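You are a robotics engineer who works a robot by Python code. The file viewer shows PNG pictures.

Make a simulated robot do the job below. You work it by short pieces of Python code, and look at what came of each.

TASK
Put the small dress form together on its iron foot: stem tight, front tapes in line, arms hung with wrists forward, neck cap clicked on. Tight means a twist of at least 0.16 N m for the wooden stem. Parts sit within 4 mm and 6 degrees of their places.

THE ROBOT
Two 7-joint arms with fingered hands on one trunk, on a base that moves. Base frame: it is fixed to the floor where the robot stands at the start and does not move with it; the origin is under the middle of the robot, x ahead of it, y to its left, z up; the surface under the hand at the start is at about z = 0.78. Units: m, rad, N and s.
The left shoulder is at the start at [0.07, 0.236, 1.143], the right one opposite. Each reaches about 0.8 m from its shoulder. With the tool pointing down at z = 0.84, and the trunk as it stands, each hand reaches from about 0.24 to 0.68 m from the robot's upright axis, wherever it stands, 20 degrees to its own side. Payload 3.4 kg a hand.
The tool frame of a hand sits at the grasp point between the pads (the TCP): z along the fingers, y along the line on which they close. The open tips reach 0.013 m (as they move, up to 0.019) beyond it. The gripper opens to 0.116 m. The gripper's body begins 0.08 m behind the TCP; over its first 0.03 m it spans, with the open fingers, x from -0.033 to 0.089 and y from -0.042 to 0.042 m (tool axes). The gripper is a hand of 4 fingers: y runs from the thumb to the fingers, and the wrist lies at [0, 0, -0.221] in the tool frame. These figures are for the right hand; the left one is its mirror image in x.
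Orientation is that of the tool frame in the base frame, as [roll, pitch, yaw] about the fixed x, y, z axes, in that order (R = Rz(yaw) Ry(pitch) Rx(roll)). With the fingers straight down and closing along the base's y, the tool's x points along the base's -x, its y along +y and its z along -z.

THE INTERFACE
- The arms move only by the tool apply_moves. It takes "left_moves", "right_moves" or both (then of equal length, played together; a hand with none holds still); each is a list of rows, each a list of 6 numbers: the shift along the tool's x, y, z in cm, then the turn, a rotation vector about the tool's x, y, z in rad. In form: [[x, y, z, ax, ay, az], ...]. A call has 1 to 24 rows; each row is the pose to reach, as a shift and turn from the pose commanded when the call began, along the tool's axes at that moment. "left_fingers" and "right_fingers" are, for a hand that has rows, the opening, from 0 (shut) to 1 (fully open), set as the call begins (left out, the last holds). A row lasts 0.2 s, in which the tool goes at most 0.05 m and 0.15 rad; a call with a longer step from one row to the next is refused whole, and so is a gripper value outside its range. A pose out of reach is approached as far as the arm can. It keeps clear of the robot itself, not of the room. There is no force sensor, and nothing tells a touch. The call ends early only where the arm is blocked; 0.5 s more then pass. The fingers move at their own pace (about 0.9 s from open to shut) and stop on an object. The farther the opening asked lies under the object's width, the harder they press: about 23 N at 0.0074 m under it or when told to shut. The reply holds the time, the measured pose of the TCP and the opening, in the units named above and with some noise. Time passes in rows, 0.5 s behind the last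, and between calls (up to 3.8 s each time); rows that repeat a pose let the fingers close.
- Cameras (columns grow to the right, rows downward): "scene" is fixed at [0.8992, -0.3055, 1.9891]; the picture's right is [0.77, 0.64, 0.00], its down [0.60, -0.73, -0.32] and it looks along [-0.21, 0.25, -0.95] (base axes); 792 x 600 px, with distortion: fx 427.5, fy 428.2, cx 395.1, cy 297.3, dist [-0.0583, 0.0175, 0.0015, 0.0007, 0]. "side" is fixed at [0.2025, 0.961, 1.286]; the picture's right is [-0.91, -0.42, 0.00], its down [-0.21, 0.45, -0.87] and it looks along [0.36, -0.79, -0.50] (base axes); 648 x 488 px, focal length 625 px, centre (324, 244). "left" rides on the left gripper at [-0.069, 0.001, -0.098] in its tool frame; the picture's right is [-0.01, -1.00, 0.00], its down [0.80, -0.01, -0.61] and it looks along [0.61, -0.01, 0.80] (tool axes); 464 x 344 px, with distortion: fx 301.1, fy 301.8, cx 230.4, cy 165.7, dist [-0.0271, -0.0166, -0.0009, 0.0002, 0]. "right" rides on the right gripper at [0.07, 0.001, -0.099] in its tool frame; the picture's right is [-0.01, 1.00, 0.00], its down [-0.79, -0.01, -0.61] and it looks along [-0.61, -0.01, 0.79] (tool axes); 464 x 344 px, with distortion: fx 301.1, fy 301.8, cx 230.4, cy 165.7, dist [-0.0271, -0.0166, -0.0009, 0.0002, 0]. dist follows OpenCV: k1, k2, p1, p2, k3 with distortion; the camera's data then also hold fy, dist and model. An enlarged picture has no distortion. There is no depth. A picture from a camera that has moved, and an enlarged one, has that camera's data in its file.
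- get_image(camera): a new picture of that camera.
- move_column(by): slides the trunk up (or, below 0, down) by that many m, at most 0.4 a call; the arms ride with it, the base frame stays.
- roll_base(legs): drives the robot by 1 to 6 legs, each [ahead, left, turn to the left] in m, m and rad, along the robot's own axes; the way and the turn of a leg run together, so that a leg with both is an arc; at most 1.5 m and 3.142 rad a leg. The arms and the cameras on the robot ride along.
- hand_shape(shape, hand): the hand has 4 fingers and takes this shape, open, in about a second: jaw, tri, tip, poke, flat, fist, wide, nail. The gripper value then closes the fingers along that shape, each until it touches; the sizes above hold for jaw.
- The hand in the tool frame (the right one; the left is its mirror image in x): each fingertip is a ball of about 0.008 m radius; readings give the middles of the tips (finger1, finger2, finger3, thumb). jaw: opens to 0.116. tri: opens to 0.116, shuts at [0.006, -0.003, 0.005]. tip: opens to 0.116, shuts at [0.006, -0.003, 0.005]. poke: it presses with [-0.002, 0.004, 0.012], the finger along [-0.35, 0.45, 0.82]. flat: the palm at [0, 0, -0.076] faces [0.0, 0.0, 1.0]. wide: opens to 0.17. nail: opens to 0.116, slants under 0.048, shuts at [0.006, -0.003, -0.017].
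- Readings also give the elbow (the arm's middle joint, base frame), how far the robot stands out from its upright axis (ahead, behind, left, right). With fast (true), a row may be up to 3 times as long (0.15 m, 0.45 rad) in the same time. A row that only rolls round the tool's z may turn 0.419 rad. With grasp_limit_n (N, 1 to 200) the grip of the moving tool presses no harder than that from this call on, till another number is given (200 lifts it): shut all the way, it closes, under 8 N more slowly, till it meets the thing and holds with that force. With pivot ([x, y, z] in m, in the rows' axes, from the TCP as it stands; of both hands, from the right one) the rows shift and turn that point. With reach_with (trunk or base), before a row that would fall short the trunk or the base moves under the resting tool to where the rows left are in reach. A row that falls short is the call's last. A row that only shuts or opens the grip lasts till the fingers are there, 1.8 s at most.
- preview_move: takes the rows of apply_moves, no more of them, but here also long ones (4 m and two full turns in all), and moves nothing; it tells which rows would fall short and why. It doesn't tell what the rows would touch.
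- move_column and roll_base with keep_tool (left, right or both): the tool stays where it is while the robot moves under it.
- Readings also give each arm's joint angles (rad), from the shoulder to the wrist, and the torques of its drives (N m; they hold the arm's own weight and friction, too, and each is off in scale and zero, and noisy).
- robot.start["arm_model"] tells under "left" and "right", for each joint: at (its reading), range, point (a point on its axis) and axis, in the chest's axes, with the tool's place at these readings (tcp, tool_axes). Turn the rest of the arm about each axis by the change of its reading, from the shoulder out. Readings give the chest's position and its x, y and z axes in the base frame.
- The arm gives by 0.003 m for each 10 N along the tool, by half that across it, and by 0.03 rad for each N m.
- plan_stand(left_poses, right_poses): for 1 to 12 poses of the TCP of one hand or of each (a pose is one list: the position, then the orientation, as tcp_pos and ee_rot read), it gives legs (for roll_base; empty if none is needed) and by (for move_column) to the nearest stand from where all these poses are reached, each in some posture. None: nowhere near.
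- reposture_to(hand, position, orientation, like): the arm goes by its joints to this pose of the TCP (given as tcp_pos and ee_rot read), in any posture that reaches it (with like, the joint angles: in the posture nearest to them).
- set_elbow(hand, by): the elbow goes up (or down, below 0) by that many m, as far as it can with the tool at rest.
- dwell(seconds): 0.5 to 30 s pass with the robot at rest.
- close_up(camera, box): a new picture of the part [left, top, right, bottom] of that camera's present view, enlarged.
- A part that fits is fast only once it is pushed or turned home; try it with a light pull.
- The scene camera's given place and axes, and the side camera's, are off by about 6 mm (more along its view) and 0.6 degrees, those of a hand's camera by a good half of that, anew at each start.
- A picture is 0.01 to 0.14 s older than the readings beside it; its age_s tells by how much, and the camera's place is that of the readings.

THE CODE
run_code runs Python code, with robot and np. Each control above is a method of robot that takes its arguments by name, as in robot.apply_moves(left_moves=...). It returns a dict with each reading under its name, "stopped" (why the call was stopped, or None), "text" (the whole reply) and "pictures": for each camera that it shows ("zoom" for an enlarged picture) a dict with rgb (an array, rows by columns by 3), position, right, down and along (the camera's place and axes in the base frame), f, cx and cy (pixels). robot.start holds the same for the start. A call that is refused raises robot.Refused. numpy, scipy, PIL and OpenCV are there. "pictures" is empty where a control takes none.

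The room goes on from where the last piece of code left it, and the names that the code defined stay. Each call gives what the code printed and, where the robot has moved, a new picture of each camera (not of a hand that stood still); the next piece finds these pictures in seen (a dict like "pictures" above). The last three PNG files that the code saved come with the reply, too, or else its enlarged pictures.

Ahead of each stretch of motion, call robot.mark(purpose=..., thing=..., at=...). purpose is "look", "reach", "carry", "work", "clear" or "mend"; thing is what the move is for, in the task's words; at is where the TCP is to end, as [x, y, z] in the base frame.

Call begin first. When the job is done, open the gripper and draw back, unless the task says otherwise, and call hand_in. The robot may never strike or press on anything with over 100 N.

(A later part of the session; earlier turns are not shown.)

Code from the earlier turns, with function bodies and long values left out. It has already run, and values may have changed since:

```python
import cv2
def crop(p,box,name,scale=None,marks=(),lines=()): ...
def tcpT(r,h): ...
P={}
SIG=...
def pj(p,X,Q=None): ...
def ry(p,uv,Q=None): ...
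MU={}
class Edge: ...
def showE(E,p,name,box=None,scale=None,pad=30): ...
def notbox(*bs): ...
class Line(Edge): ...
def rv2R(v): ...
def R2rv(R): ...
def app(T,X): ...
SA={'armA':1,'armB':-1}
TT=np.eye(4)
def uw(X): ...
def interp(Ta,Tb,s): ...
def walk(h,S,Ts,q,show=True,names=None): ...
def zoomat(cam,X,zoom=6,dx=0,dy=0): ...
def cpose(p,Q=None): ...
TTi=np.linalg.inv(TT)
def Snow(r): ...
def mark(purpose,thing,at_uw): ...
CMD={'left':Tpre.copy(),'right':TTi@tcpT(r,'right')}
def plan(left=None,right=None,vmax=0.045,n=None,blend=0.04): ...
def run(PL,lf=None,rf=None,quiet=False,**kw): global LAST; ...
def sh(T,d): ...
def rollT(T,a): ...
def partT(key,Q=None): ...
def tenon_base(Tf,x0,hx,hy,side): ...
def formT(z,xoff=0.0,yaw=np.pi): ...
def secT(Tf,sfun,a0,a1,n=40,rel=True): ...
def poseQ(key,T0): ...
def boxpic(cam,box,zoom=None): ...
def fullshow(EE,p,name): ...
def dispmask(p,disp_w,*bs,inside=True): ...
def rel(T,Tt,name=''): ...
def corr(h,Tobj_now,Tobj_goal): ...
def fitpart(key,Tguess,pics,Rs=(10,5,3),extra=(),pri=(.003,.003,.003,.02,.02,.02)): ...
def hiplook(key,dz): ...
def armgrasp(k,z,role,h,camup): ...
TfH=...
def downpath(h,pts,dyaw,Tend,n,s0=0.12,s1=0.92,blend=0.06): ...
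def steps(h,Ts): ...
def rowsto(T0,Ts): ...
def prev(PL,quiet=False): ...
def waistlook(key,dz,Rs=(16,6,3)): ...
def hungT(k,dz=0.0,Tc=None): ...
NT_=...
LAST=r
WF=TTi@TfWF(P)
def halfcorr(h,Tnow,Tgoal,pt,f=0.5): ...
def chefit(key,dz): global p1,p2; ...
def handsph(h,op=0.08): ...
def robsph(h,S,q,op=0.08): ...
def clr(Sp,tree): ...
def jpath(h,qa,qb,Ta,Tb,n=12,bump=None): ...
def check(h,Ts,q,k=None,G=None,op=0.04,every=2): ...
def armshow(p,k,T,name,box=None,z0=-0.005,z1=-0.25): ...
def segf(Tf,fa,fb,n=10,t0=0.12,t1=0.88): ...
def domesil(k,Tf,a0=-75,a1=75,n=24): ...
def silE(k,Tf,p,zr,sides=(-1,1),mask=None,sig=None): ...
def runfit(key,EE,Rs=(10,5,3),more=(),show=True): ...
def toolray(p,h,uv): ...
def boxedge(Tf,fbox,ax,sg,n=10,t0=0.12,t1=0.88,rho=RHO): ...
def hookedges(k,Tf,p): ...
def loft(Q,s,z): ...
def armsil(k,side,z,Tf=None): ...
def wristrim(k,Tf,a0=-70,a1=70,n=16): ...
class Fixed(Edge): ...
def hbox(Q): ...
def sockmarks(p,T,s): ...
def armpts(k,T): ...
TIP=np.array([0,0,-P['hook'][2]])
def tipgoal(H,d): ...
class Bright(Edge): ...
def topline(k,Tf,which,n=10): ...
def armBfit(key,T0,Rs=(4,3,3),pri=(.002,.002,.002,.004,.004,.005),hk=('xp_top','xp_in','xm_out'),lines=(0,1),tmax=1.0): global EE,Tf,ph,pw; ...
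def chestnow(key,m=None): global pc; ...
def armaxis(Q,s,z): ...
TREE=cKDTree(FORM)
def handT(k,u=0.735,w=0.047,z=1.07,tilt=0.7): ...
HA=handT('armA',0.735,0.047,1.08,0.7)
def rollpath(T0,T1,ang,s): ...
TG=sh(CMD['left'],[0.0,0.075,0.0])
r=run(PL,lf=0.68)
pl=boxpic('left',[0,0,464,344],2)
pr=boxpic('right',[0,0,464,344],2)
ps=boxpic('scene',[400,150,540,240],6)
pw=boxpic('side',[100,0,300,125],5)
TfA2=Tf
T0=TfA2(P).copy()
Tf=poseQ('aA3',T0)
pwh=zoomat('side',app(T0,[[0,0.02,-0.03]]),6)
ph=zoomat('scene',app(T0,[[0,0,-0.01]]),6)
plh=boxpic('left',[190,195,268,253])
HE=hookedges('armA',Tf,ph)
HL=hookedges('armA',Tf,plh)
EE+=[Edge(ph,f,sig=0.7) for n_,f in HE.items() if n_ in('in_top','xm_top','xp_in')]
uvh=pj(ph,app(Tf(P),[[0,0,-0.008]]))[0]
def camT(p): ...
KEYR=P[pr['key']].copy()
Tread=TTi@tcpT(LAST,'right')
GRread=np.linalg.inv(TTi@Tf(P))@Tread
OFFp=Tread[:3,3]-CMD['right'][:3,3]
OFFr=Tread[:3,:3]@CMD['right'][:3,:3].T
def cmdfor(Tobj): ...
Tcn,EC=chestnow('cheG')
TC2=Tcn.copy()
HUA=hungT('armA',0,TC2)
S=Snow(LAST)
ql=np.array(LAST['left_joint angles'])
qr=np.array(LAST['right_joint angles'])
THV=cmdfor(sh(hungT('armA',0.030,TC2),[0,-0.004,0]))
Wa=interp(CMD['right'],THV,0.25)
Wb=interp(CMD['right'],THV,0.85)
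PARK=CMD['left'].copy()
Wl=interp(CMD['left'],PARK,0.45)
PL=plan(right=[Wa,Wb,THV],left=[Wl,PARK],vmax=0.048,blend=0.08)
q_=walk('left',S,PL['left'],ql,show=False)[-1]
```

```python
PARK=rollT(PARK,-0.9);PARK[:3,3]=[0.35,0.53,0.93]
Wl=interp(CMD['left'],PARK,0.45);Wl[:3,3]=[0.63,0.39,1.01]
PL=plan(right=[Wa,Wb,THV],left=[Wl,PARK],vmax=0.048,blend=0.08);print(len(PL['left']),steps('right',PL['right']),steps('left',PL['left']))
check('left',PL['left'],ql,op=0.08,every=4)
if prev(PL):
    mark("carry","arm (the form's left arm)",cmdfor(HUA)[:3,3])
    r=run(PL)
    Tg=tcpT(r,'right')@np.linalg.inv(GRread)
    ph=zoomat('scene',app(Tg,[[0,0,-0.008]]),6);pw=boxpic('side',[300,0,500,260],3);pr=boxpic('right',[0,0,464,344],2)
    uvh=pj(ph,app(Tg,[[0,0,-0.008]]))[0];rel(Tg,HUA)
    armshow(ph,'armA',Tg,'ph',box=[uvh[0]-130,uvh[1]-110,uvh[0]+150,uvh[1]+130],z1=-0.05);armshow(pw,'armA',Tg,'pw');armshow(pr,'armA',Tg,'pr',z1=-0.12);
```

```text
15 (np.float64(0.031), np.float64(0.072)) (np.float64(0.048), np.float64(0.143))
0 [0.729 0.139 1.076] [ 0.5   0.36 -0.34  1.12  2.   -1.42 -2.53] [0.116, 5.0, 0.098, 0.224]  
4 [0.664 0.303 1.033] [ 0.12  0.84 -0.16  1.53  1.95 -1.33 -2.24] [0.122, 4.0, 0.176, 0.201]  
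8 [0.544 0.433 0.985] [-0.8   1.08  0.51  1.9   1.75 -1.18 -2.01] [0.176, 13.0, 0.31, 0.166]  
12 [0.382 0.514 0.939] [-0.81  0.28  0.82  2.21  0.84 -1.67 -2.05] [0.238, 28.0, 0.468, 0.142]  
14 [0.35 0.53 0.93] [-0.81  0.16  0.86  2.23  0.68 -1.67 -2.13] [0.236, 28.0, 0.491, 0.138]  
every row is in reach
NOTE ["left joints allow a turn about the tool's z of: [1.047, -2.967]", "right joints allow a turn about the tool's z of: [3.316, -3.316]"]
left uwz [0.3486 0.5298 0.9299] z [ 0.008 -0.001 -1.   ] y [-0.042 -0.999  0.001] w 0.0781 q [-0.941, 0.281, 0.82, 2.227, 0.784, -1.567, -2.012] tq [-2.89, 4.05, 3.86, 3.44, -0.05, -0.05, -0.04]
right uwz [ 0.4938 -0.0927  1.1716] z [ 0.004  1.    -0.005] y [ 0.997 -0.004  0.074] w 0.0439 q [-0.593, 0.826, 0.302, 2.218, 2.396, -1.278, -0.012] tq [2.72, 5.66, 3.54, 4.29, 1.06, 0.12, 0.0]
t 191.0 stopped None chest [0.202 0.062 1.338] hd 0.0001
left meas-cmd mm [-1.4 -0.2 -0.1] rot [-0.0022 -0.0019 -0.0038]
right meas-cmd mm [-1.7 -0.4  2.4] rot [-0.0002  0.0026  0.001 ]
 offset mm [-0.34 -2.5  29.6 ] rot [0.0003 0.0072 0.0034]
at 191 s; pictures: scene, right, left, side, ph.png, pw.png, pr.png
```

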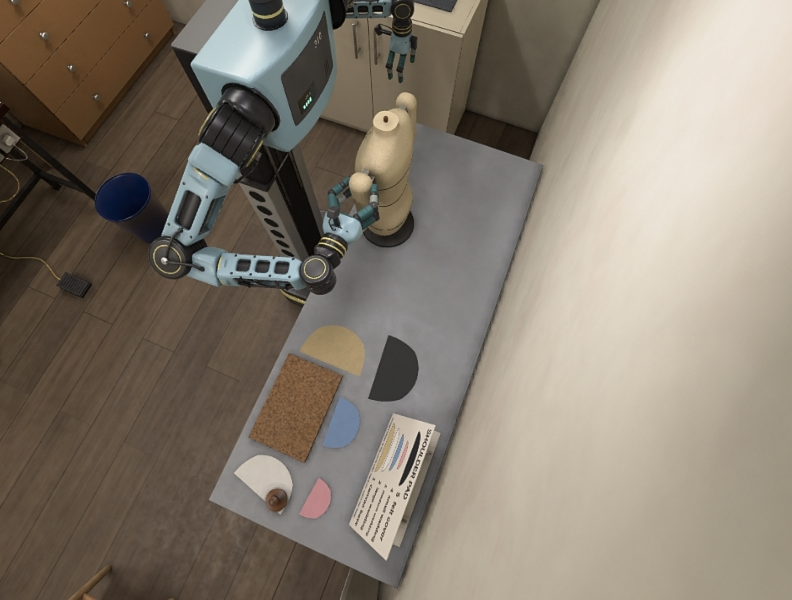

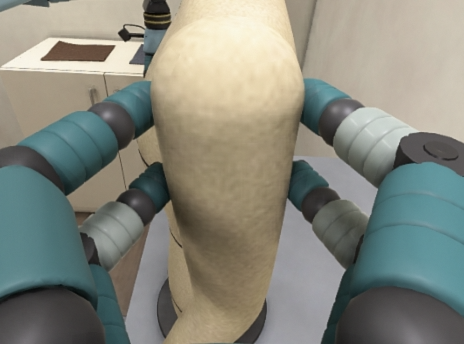

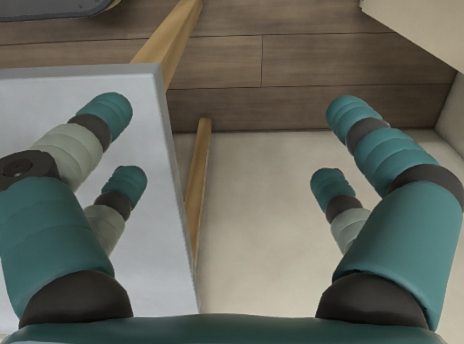

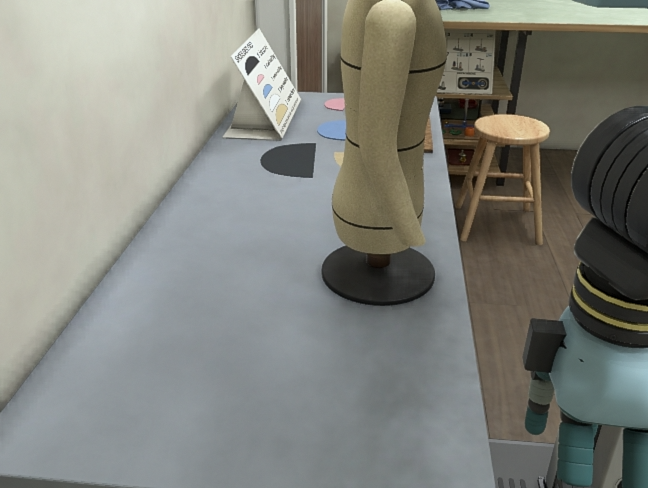

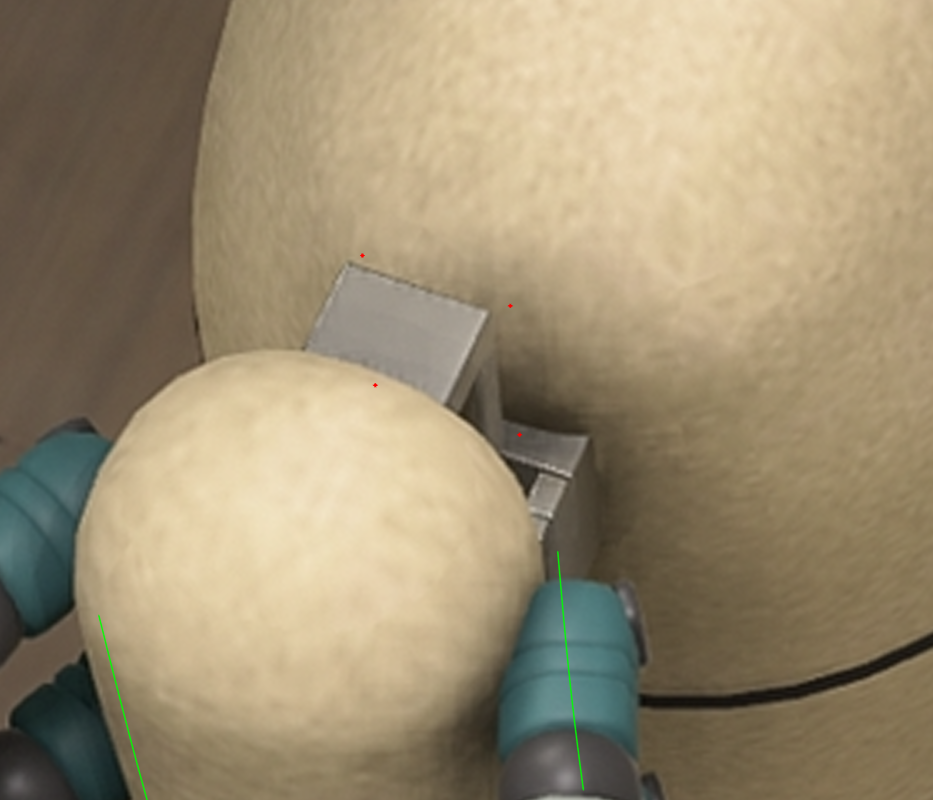

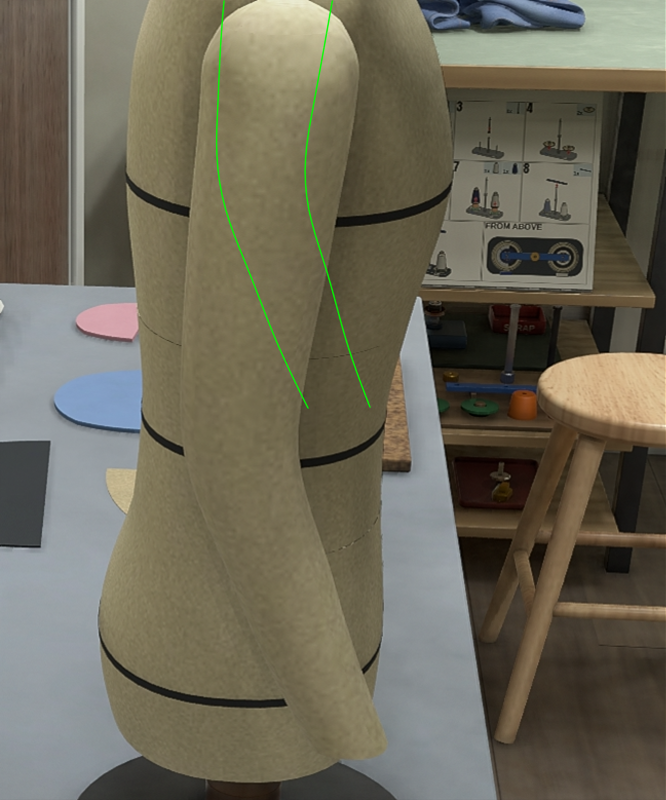

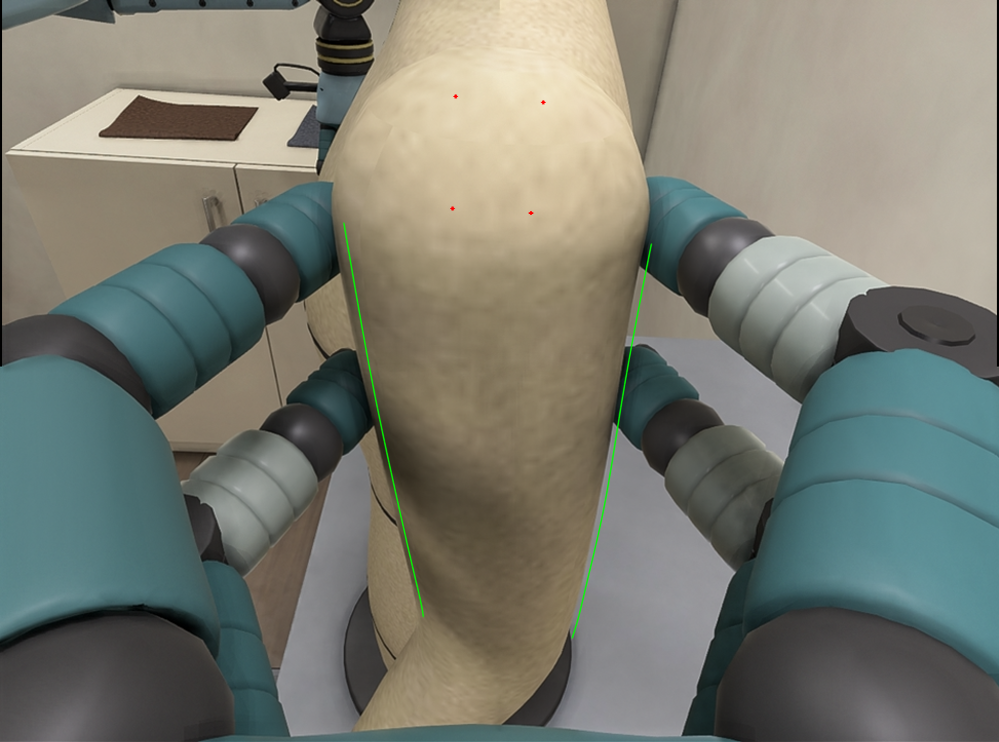

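```python
pr_old=[e.p for e in EE if e.p['cam']=='right'][0]
def hp(p):
    g=cv2.cvtColor(p['rgb'],cv2.COLOR_RGB2GRAY).astype(np.float32);b_=cv2.GaussianBlur(g,(0,0),6);return (cv2.GaussianBlur(g,(0,0),1.2)-b_)/(b_+5)
def shifts(pa,pb,pts,h=45,m=12):
    A,B=hp(pa),hp(pb);out=[]
    for x,y in pts:
        R=cv2.matchTemplate(B[y-h-m:y+h+m,x-h-m:x+h+m],A[y-h:y+h,x-h:x+h],cv2.TM_CCOEFF_NORMED);j,i=np.unravel_index(R.argmax(),R.shape)
        if 0<i<2*m and 0<j<2*m:
            dx=i-m+0.5*(R[j,i-1]-R[j,i+1])/(R[j,i-1]-2*R[j,i]+R[j,i+1]);dy=j-m+0.5*(R[j-1,i]-R[j+1,i])/(R[j-1,i]-2*R[j,i]+R[j+1,i]);out.append((x,y,round(float(dx),2),round(float(dy),2),round(float(R.max()),2)))
    return out
print(pr['rgb'].shape,pr['cx'],pr_old['cx'],pr['cy'],pr_old['cy'])
print(shifts(pr_old,pr,[(470,130),(430,200),(530,200),(470,300),(470,400),(480,500),(480,600),(200,290),(760,290)]))
print(P['foot'],P['tab'],np.round(uw(np.r_[P['foot'][:2],0.78]),4))
for n_ in('WF','HF','TtarH','TtarW','hipF'):
    if n_ in globals(): print(n_,np.round(globals()[n_],4) if not callable(globals()[n_]) else 'fn')
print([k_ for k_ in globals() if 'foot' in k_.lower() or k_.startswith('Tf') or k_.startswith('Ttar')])
```

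```text
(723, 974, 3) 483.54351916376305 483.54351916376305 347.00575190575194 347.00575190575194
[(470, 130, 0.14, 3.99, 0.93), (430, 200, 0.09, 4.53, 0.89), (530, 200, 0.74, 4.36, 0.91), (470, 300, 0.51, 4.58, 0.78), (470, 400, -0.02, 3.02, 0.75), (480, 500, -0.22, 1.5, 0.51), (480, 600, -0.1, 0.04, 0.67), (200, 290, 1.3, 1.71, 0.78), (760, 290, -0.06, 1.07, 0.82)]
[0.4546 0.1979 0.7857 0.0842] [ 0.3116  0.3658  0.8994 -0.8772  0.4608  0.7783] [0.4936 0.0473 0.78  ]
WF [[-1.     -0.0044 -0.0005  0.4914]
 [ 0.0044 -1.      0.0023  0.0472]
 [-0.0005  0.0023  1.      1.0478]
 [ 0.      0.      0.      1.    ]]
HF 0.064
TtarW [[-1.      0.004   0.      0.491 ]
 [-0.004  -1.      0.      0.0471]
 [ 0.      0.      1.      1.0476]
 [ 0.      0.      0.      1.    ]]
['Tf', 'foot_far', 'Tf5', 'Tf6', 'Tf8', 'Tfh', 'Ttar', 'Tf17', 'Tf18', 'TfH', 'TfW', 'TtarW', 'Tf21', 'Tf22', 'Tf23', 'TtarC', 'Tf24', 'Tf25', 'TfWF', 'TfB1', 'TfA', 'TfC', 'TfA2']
at 191 s; pictures: none, as the robot has not moved
```

```python
TfA3=Tf;TA3=TfA3(P).copy()
def hitarm(p,uv,T,k):
    o,v=ry(p,uv);Ti=np.linalg.inv(T);o=app(Ti,o);v=Ti[:3,:3]@v;t=np.arange(0.05,0.35,0.0001);X=o+t[:,None]*v
    x,y,r_=loft(P,SA[k],np.clip(X[:,2],-0.255,-0.003))[:3];ins=(np.hypot(X[:,0]-x,X[:,1]-y)<r_)&(X[:,2]<0.0)&(X[:,2]>-0.255)
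    return X[ins.argmax()] if ins.any() and X[ins.argmax(),2]<-0.002 else None
GRID=[(x,y) for y in range(290,660,45) for x in(425,480,535)]
G3={g:hitarm(pr_old,g,TA3,'armA') for g in GRID}
class Pts:
    def __init__(s,p,Tf,X,uv,sig): s.p=p;s.X=np.array(X);s.m=np.array(uv,float);s.sig=sig;s.ok=np.ones(len(X),bool);s.fn=lambda Q,p:app(Tf(Q),s.X)
    def meas(s,R): pass
    def res(s,Q): return ((pj(s.p,s.fn(Q,s.p),Q)-s.m)/s.sig).ravel()
THIP=TfH(P).copy();print(np.round(TTi@THIP,4))
def footrim(a0,a1,n=20):
    th=np.radians(np.linspace(a0,a1,n))
    def f(Q,p):
        x,y,z,R_=Q['foot'];o=np.array(p['position']);a_=np.arctan2(o[1]-y,o[0]-x);return np.stack([x+R_*np.cos(a_+th),y+R_*np.sin(a_+th),z+0*th],1)
    return f
def cT(T): return lambda Q:T
prn=pr
L_=[pj(pr,secT(cT(TT@TC2),P['cheR'],-80,80)(P,pr)),pj(pr,secT(cT(TT@WF),P['waiR'],-80,80)(P,pr)),pj(pr,secT(cT(THIP),P['hipR'],-80,80)(P,pr)),pj(pr,footrim(-170,170,60)(P,pr))]
crop(pr,[270,280,620,723],'pr',lines=L_)
ps=boxpic('scene',[320,160,420,270],6);armshow(ps,'armA',Tg,'ps');
```

```text
[[-1.      0.0041 -0.0013  0.494 ]
 [-0.0041 -1.      0.0008  0.0472]
 [-0.0013  0.0008  1.      0.9626]
 [ 0.      0.      0.      1.    ]]
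at 191 s; pictures: pr.png, ps.png
```

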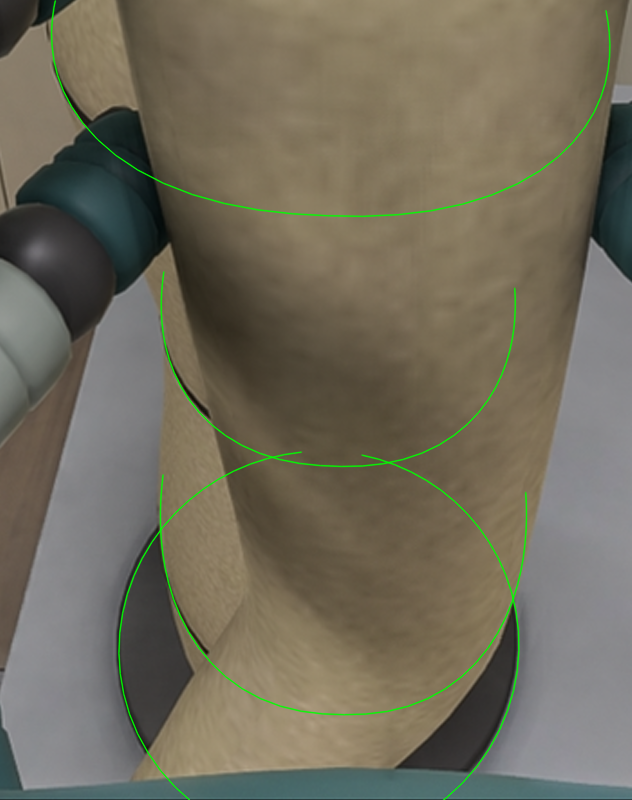

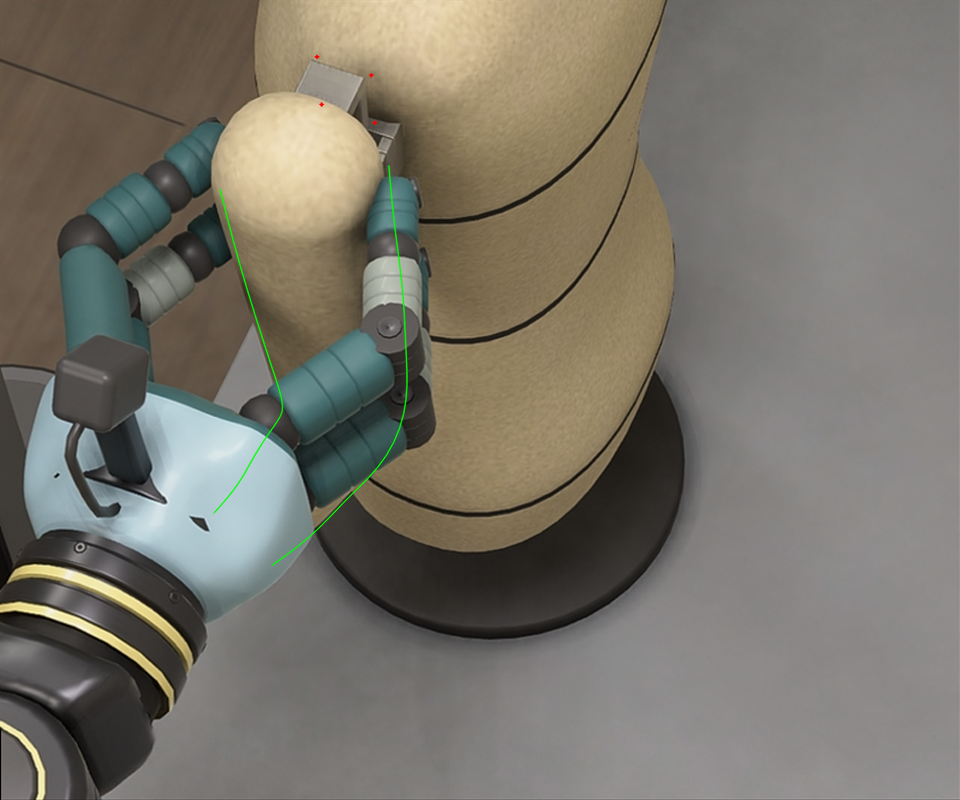

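```python
def armAfit(key,T0,Rs=(8,5,3),pri=(.002,.002,.0015,.006,.006,.006),useR=True,hk=('in_top','xp_top','xm_in','xm_top'),show=True):
    global ph,pr,EE,Tf
    ph=zoomat('scene',app(TT@HUA,[[0,0.01,0.0]]),6)
    Tf=poseQ(key,T0);SIG[key]=list(pri)
    HE=hookedges('armA',Tf,ph)
    def visible(fn):
        # not behind the arm's dome
        X=app(np.linalg.inv(Tf(P)),fn(P,ph));o=app(np.linalg.inv(Tf(P)),cpose(ph)[1]);v=(o-X)/np.linalg.norm(o-X,axis=1,keepdims=True);c_=np.array([0,0.0303,-0.005])-X
        ok=np.linalg.norm(c_-v*(c_*v).sum(1,keepdims=True),axis=1)>0.0275;ok&=app(np.linalg.inv(TT@HUA),fn(P,ph))[:,2]>0.001
        return lambda uv:ok
    EE=[Edge(ph,f,sig=0.6,mask=visible(f)) for n_,f in HE.items() if n_ in hk]
    sd_=[s_ for s_ in(-1,1) if pj(ph,armsil('armA',s_,np.array([-0.08]),Tf)(P,ph))[0,0]<pj(ph,armsil('armA',-s_,np.array([-0.08]),Tf)(P,ph))[0,0]]
    EE+=silE('armA',Tf,ph,[(-0.01,-0.10)],sides=sd_,sig=1.0)
    if useR:
        pr=boxpic('right',[0,0,464,344],2);SIG[pr['key']]=[.003]*3+[.004]*3;P[pr['key']]=KEYR.copy();MU[pr['key']]=KEYR.copy()
        sh_=[s_ for s_ in shifts(pr_old,pr,[g for g in GRID if G3[g] is not None],h=30) if s_[4]>0.55]
        EE+=[Pts(pr,Tf,[G3[s_[:2]] for s_ in sh_],[[s_[0]+s_[2],s_[1]+s_[3]] for s_ in sh_],1.0)]
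        EE+=silE('armA',Tf,pr,[(-0.004,-0.13)],sig=2.0)
        def leftof(uv):
            sil=np.concatenate([pj(pr,armsil('armA',s_,np.linspace(-.004,-.2,40),Tf)(P,pr))[None] for s_ in(-1,1)]);L=sil[np.argmin(sil[:,:,0].mean(1))];R_=sil[np.argmax(sil[:,:,0].mean(1))]
            return ((uv[:,0]<np.interp(uv[:,1],L[:,1],L[:,0])-5)|(uv[:,0]>np.interp(uv[:,1],R_[:,1],R_[:,0])+5))&notbox((270,335,370,460))(uv)&(uv[:,1]<700)
        EE+=[Line(pr,secT(cT(T_),P[n_],-68,68,120),mask=leftof,sig=2.0,hw=4) for T_,n_ in((TT@TC2,'cheR'),(TT@WF,'waiR'),(THIP,'hipR'))]
        EE+=[Edge(pr,footrim(-125,125,70),mask=lambda uv:leftof(uv)&(uv[:,1]>610),sig=3.0)]
        tb=P['tab']
    runfit(key,EE,Rs=Rs)
    d,a_=rel(Tf(P),HUA);Tn=TTi@Tf(P);tip=app(Tn,TIP)-HUA[:3,3]
    los=uw(cpose(ph)[1])-HUA[:3,3];los/=los[2]
    print('blade tip from slot middle, mm',np.round(1000*tip,2),'on the line of sight at the mouth',np.round(1000*(tip-los*tip[2]),2),'los',np.round(los,3))
    if show:
        uvh=pj(ph,app(TT@HUA,[[0,0,0.0]]))[0];Es=[e for e in EE if e.p is ph]
        crop(ph,[uvh[0]-130,uvh[1]-100,uvh[0]+80,uvh[1]+100],'ph',marks=[e.m[e.ok] for e in Es if e.ok.any()]+[(sockmarks(ph,TT@TC2,1),(0,0,255))],lines=[pj(ph,e.fn(P,ph)) for e in Es])
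        if useR: showE([e for e in EE if not isinstance(e,Pts)],pr,'pr',box=[270,200,680,723]);print('cam key',P[pr['key']],KEYR)
    return Tn
T0=Tg.copy();T0[:3,3]+=TT[:3,:3]@[-0.0015,-0.001,-0.0007]
Tn=armAfit('aA4',T0)
```

```text
rms 0.45 n 216
sd [0.0004 0.0004 0.0007 0.0021 0.0017 0.003 ] [(6, 0.2), (7, 0.2), (10, 0.6), (21, 0.6), (18, 0.4), (30, 0.8), (31, 0.4), (18, 0.9), (13, 0.4), (8, 1.2), (24, 0.6)]
 offset mm [-2.08 -3.5  28.85] rot [0.0108 0.003  0.0021]
blade tip from slot middle, mm [-2.11 -3.3   9.48] on the line of sight at the mouth [-5.15  2.54  0.  ] los [ 0.322 -0.616  1.   ]
cam key [-0.0007  0.0028  0.0029  0.0018 -0.0041 -0.0014] [ 0.0009  0.0029  0.0022  0.001   0.0015 -0.0025]
at 191 s; pictures: ph.png, pr.png
```

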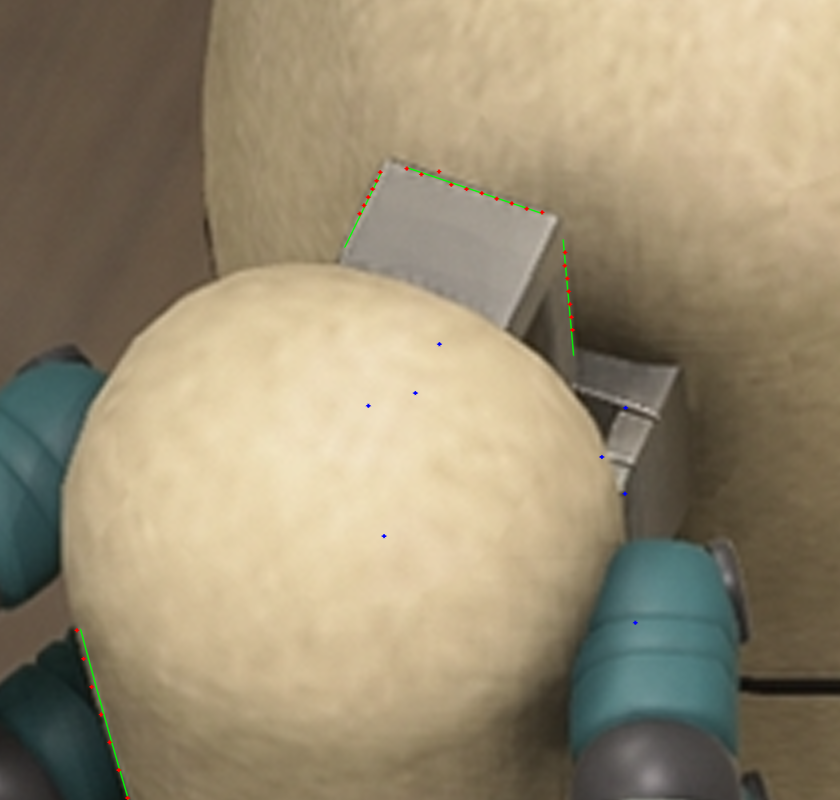

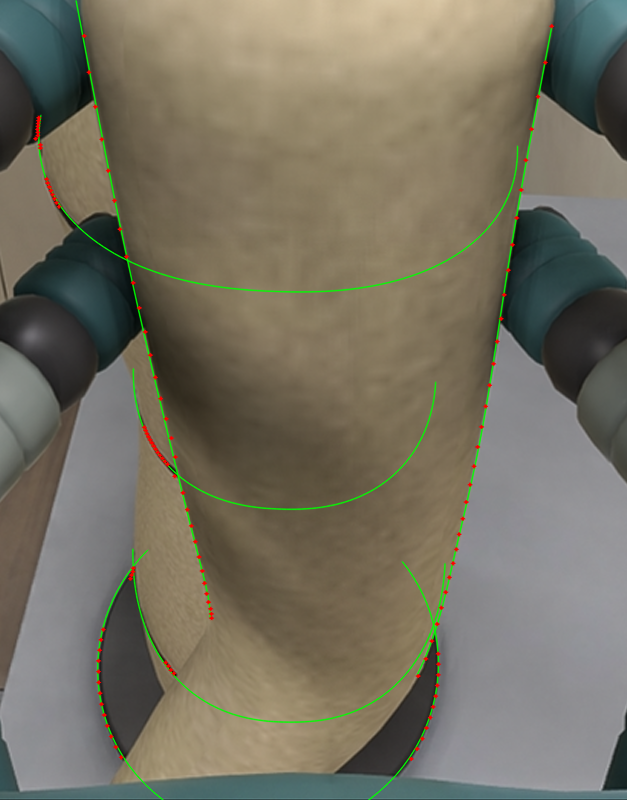

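```python
LOS=np.array([0.322,-0.616,1.0]);BIAS=np.array([-0.0001,0.0003,0])
Tc=halfcorr('right',sh(Tn,BIAS),tipgoal(HUA,LOS*0.002),TIP,0.6)
Tpred=Tc@np.linalg.inv(CMD['right'])@Tn
Tm=interp(CMD['right'],Tc,0.8);Tm[2,3]=CMD['right'][2,3]*0.5+Tc[2,3]*0.5
Tr0=TTi@tcpT(LAST,'right')
r=run({'right':[Tm,Tc]})
print('moved by readings',np.round(1000*((TTi@tcpT(r,'right'))[:3,3]-Tr0[:3,3]),2),'predicted tip',np.round(1000*(app(Tpred,TIP)-HUA[:3,3]),2))
def neck():
    pc=boxpic('scene',[340,90,472,190]);TfC,EC=fitpart('cheG',TC2,[(pc,[(Edge,NT_,-180,180,None)])],Rs=(5,3),pri=(.002,.002,.00005,.0005,.0005,.001));rel(TfC(P),TC2,'neck')
neck()
Tn=armAfit('aA5',TT@Tpred,Rs=(6,4,3),pri=(.001,.001,.001,.004,.004,.004))
```

```text
NOTE ["right joints allow a turn about the tool's z of: [3.491, -3.316]"]
left uwz [0.3485 0.5297 0.9298] z [ 0.008 -0.001 -1.   ] y [-0.042 -0.999  0.001] w 0.0781 q [-0.941, 0.281, 0.82, 2.227, 0.784, -1.567, -2.012] tq [-3.41, 3.55, 4.01, 3.72, -0.05, -0.07, -0.04]
right uwz [ 0.4967 -0.0945  1.1637] z [ 0.005  1.    -0.012] y [ 0.997 -0.004  0.075] w 0.0439 q [-0.574, 0.829, 0.274, 2.197, 2.382, -1.278, -0.026] tq [2.86, 4.83, 3.62, 4.4, 0.99, 0.17, -0.03]
t 191.7 stopped None chest [0.202 0.062 1.338] hd 0.0001
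right meas-cmd mm [-1.7 -3.9  1.8] rot [-0.0011  0.0033  0.0019]
moved by readings [ 2.89 -1.78 -7.9 ] predicted tip [ 0.74 -1.53  2.  ]
rms 0.08 n 96
sd [0.0001 0.0001 0.     0.0005 0.0005 0.001 ] [(90, 0.12)]
neck offset mm [-0.    0.01 -0.  ] rot [-0.  0. -0.]
rms 0.45 n 219
sd [0.0003 0.0003 0.0006 0.0018 0.0016 0.0027] [(7, 0.2), (7, 0.3), (10, 0.3), (21, 0.8), (18, 0.3), (30, 0.6), (31, 0.5), (15, 0.7), (15, 0.6), (11, 1.4), (24, 0.8)]
 offset mm [ 1.33 -3.21 21.73] rot [0.0039 0.0018 0.0032]
blade tip from slot middle, mm [ 1.32 -3.14  2.36] on the line of sight at the mouth [ 0.57 -1.69  0.  ] los [ 0.322 -0.616  1.   ]
cam key [-0.0003  0.0036  0.004   0.0014 -0.0023 -0.002 ] [ 0.0009  0.0029  0.0022  0.001   0.0015 -0.0025]
at 192 s; pictures: scene, right, side, ph.png, pr.png
```

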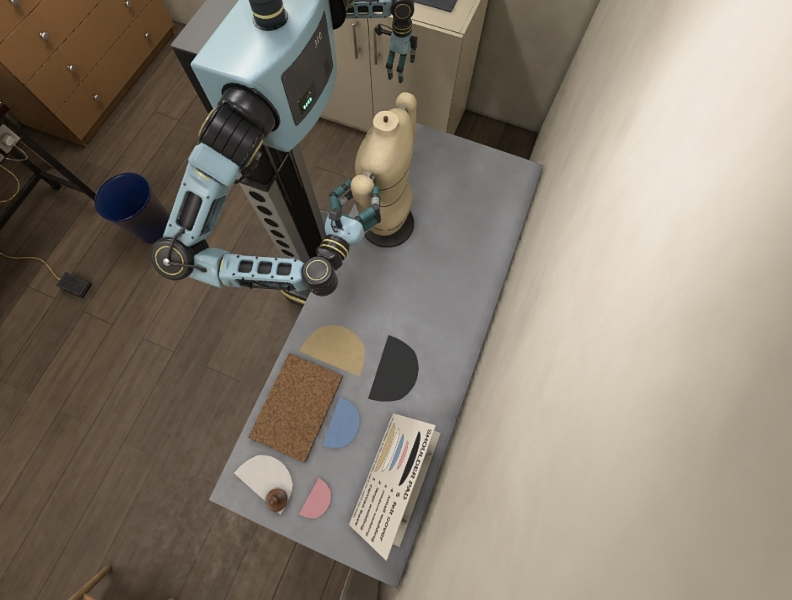

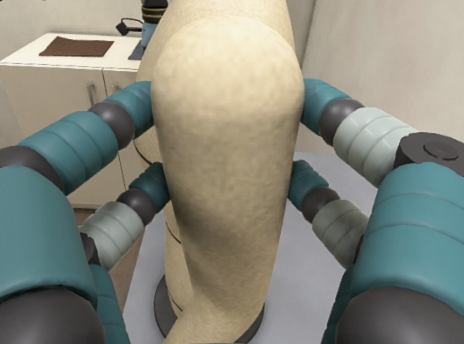

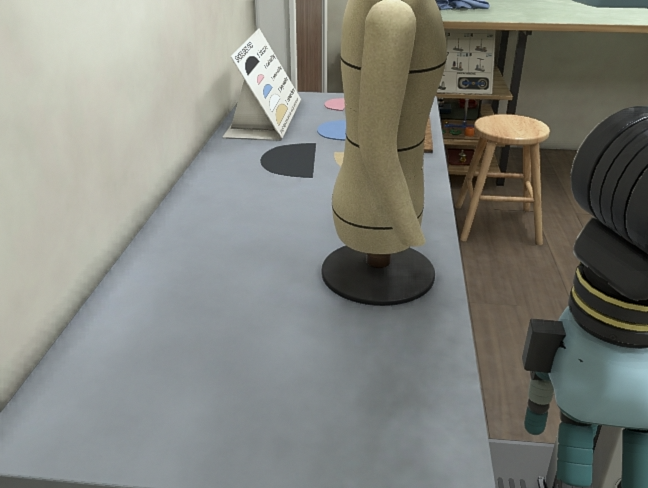

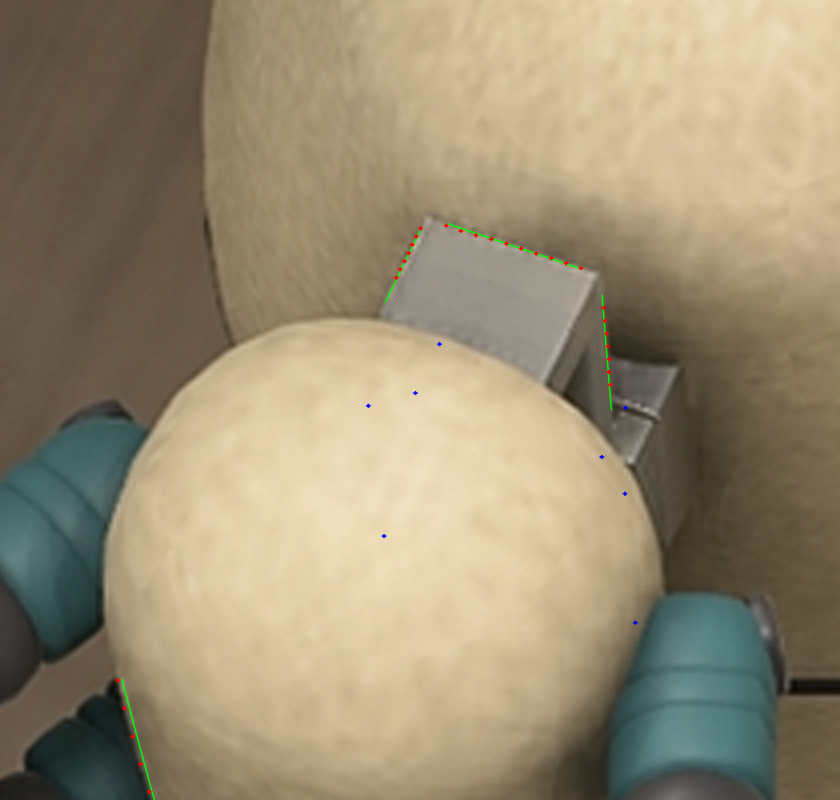

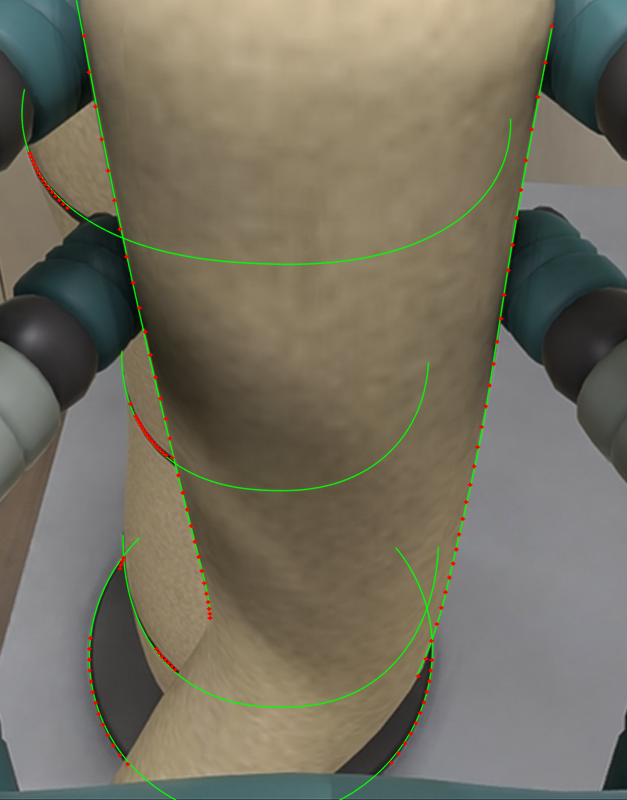

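```python
d_=np.array([-0.001,0.00235,-0.0014]);T0_=CMD['right'];Tr0=TTi@tcpT(LAST,'right')
r=run({'right':[sh(T0_,d_)]})
print('moved by readings',np.round(1000*((TTi@tcpT(r,'right'))[:3,3]-Tr0[:3,3]),2))
neck()
Tn=armAfit('aA6',TT@sh(Tn,d_),Rs=(6,4,3),pri=(.001,.001,.001,.004,.004,.004))
```

```text
NOTE ["right joints allow a turn about the tool's z of: [3.491, -3.316]"]
left uwz [0.3484 0.5297 0.9298] z [ 0.008 -0.001 -1.   ] y [-0.042 -0.999  0.001] w 0.0781 q [-0.941, 0.281, 0.82, 2.227, 0.784, -1.567, -2.012] tq [-3.53, 3.78, 4.1, 3.83, -0.04, -0.08, -0.06]
right uwz [ 0.4958 -0.09    1.1623] z [ 0.004  1.    -0.013] y [ 0.997 -0.003  0.076] w 0.0439 q [-0.581, 0.824, 0.271, 2.204, 2.375, -1.272, -0.03] tq [2.85, 5.16, 3.4, 4.33, 1.05, 0.09, 0.0]
t 192.5 stopped None chest [0.202 0.062 1.338] hd 0.0001
right meas-cmd mm [-1.5 -1.8  1.8] rot [-0.0018  0.0024  0.0029]
moved by readings [-0.85  4.48 -1.4 ]
rms 0.08 n 96
sd [0.0001 0.0001 0.     0.0005 0.0005 0.001 ] [(90, 0.12)]
neck offset mm [-0.    0.01 -0.  ] rot [-0.  0. -0.]
rms 0.37 n 216
sd [0.0003 0.0003 0.0006 0.0018 0.0016 0.0026] [(7, 0.2), (7, 0.3), (10, 0.3), (21, 0.6), (18, 0.3), (30, 0.6), (31, 0.5), (15, 0.5), (14, 0.6), (9, 1.3), (24, 0.8)]
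 offset mm [-0.31 -1.12 20.94] rot [0.0037 0.0015 0.0046]
blade tip from slot middle, mm [-0.31 -1.06  1.56] on the line of sight at the mouth [-0.82 -0.09  0.  ] los [ 0.322 -0.616  1.   ]
cam key [-0.0003  0.0034  0.0026  0.0018 -0.0004 -0.0008] [ 0.0009  0.0029  0.0022  0.001   0.0015 -0.0025]
at 193 s; pictures: scene, side, ph.png, pr.png
```

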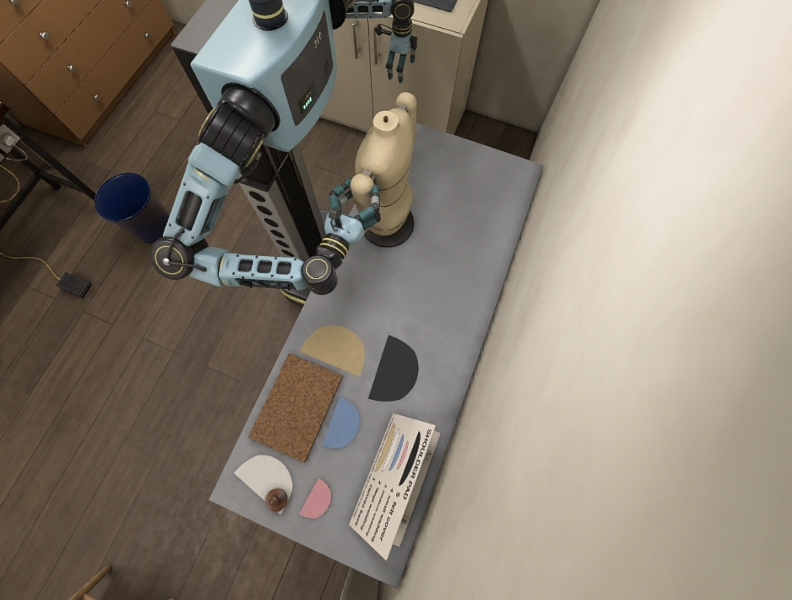

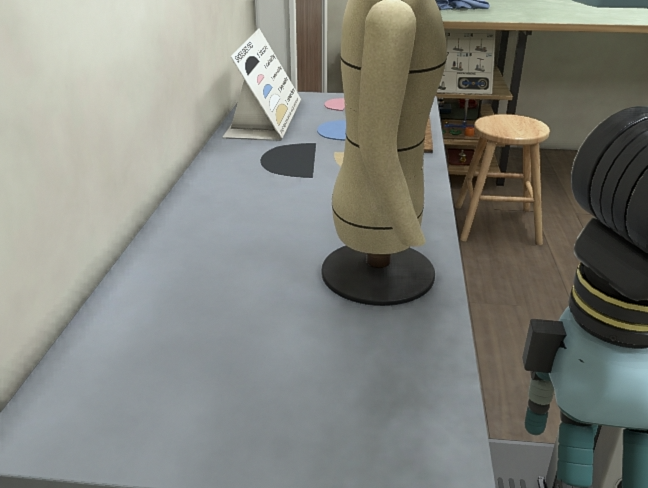

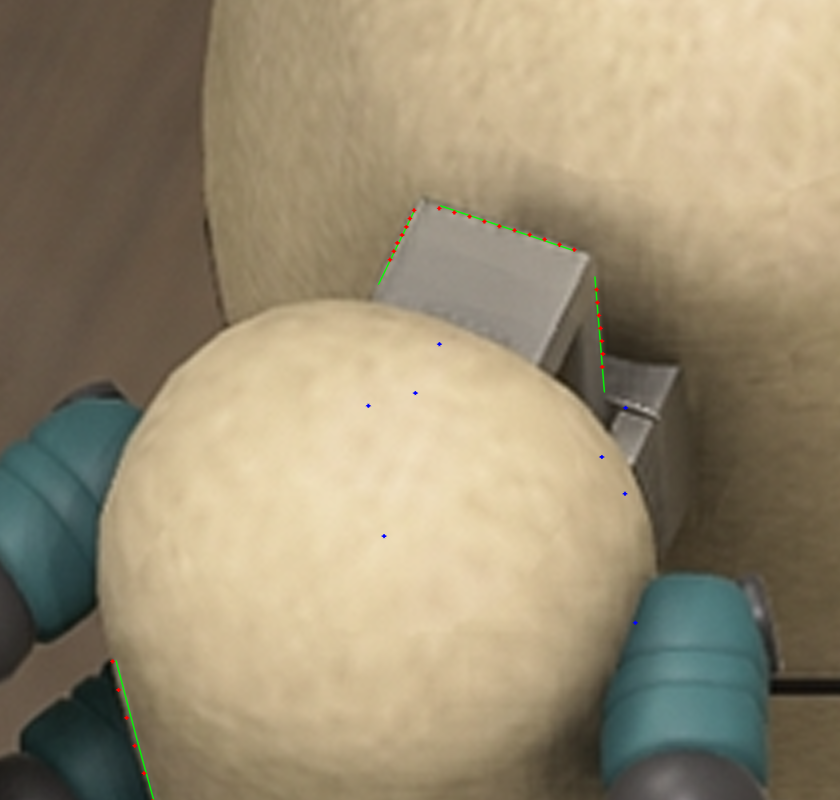

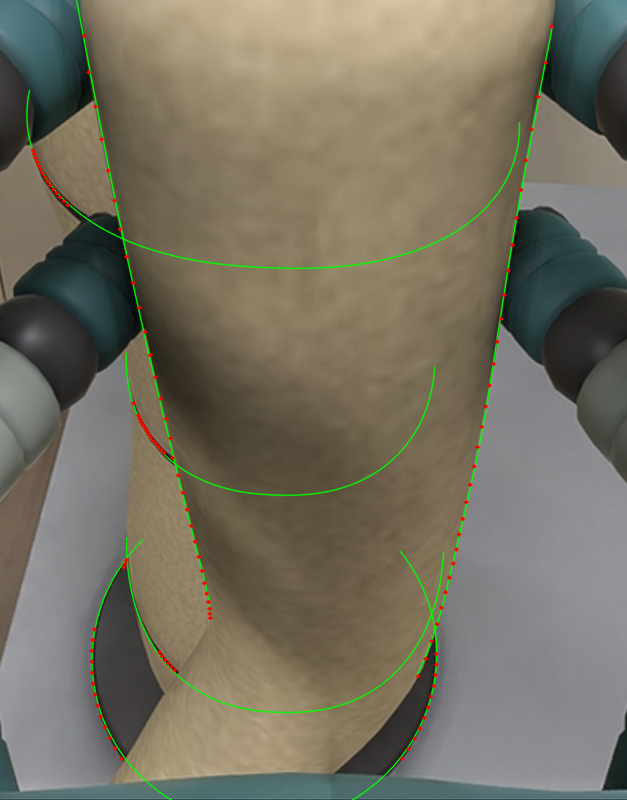

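```python
T0_=CMD['right'];Tr0=TTi@tcpT(LAST,'right');d_=np.array([0.0005,0.001,-0.004])
r=run({'right':[sh(T0_,[0.0006,0.0006,-0.0008]),sh(T0_,[0.0005,0.001,-0.0022]),sh(T0_,d_)]})
print('moved by readings',np.round(1000*((TTi@tcpT(r,'right'))[:3,3]-Tr0[:3,3]),2))
neck()
Tn=armAfit('aA7',TT@sh(Tn,d_),Rs=(6,4,3),pri=(.001,.001,.002,.004,.004,.004))
print(shifts(pr_old,pr,[(470,130),(430,200),(530,200),(470,300),(470,400),(480,500),(480,600)]))
```

```text
NOTE ["right joints allow a turn about the tool's z of: [3.491, -3.316]"]
left uwz [0.3484 0.5297 0.9298] z [ 0.008 -0.001 -1.   ] y [-0.042 -0.999  0.001] w 0.0781 q [-0.941, 0.281, 0.82, 2.227, 0.784, -1.567, -2.012] tq [-3.51, 3.79, 3.99, 3.73, -0.04, -0.1, -0.03]
right uwz [ 0.4953 -0.0895  1.1594] z [ 0.004  1.    -0.013] y [ 0.997 -0.003  0.079] w 0.0439 q [-0.578, 0.822, 0.258, 2.197, 2.368, -1.271, -0.038] tq [2.68, 4.71, 3.47, 4.4, 0.99, 0.08, -0.03]
t 193.4 stopped None chest [0.202 0.062 1.338] hd 0.0001
right meas-cmd mm [-2.5 -2.3  2.9] rot [-0.002  -0.0006  0.0029]
moved by readings [-0.48  0.47 -2.9 ]
rms 0.08 n 96
sd [0.0001 0.0001 0.     0.0005 0.0005 0.001 ] [(90, 0.12)]
neck offset mm [-0.    0.01 -0.  ] rot [-0.  0. -0.]
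rms 0.89 n 176
sd [0.0003 0.0003 0.0007 0.0022 0.0019 0.004 ] [(7, 0.2), (7, 1.3), (10, 0.2), (18, 0.6), (18, 0.7), (19, 2.9), (8, 1.7), (15, 0.8), (11, 0.9), (9, 1.2), (24, 0.9)]
 offset mm [-0.85  0.65 16.61] rot [0.0023 0.0077 0.0219]
blade tip from slot middle, mm [-0.96  0.68 -2.77] on the line of sight at the mouth [-0.07 -1.02  0.  ] los [ 0.322 -0.616  1.   ]
cam key [-0.002   0.0033  0.0043  0.0053  0.0005 -0.0016] [ 0.0009  0.0029  0.0022  0.001   0.0015 -0.0025]
[(470, 130, 0.27, 4.1, 0.92), (430, 200, 0.02, 4.62, 0.89), (530, 200, 0.6, 4.55, 0.9), (470, 300, 0.28, 4.49, 0.76), (470, 400, 0.36, 3.22, 0.76), (480, 500, -0.01, 1.51, 0.5), (480, 600, -0.22, 0.04, 0.69)]
at 193 s; pictures: scene, right, side, ph.png, pr.png
```

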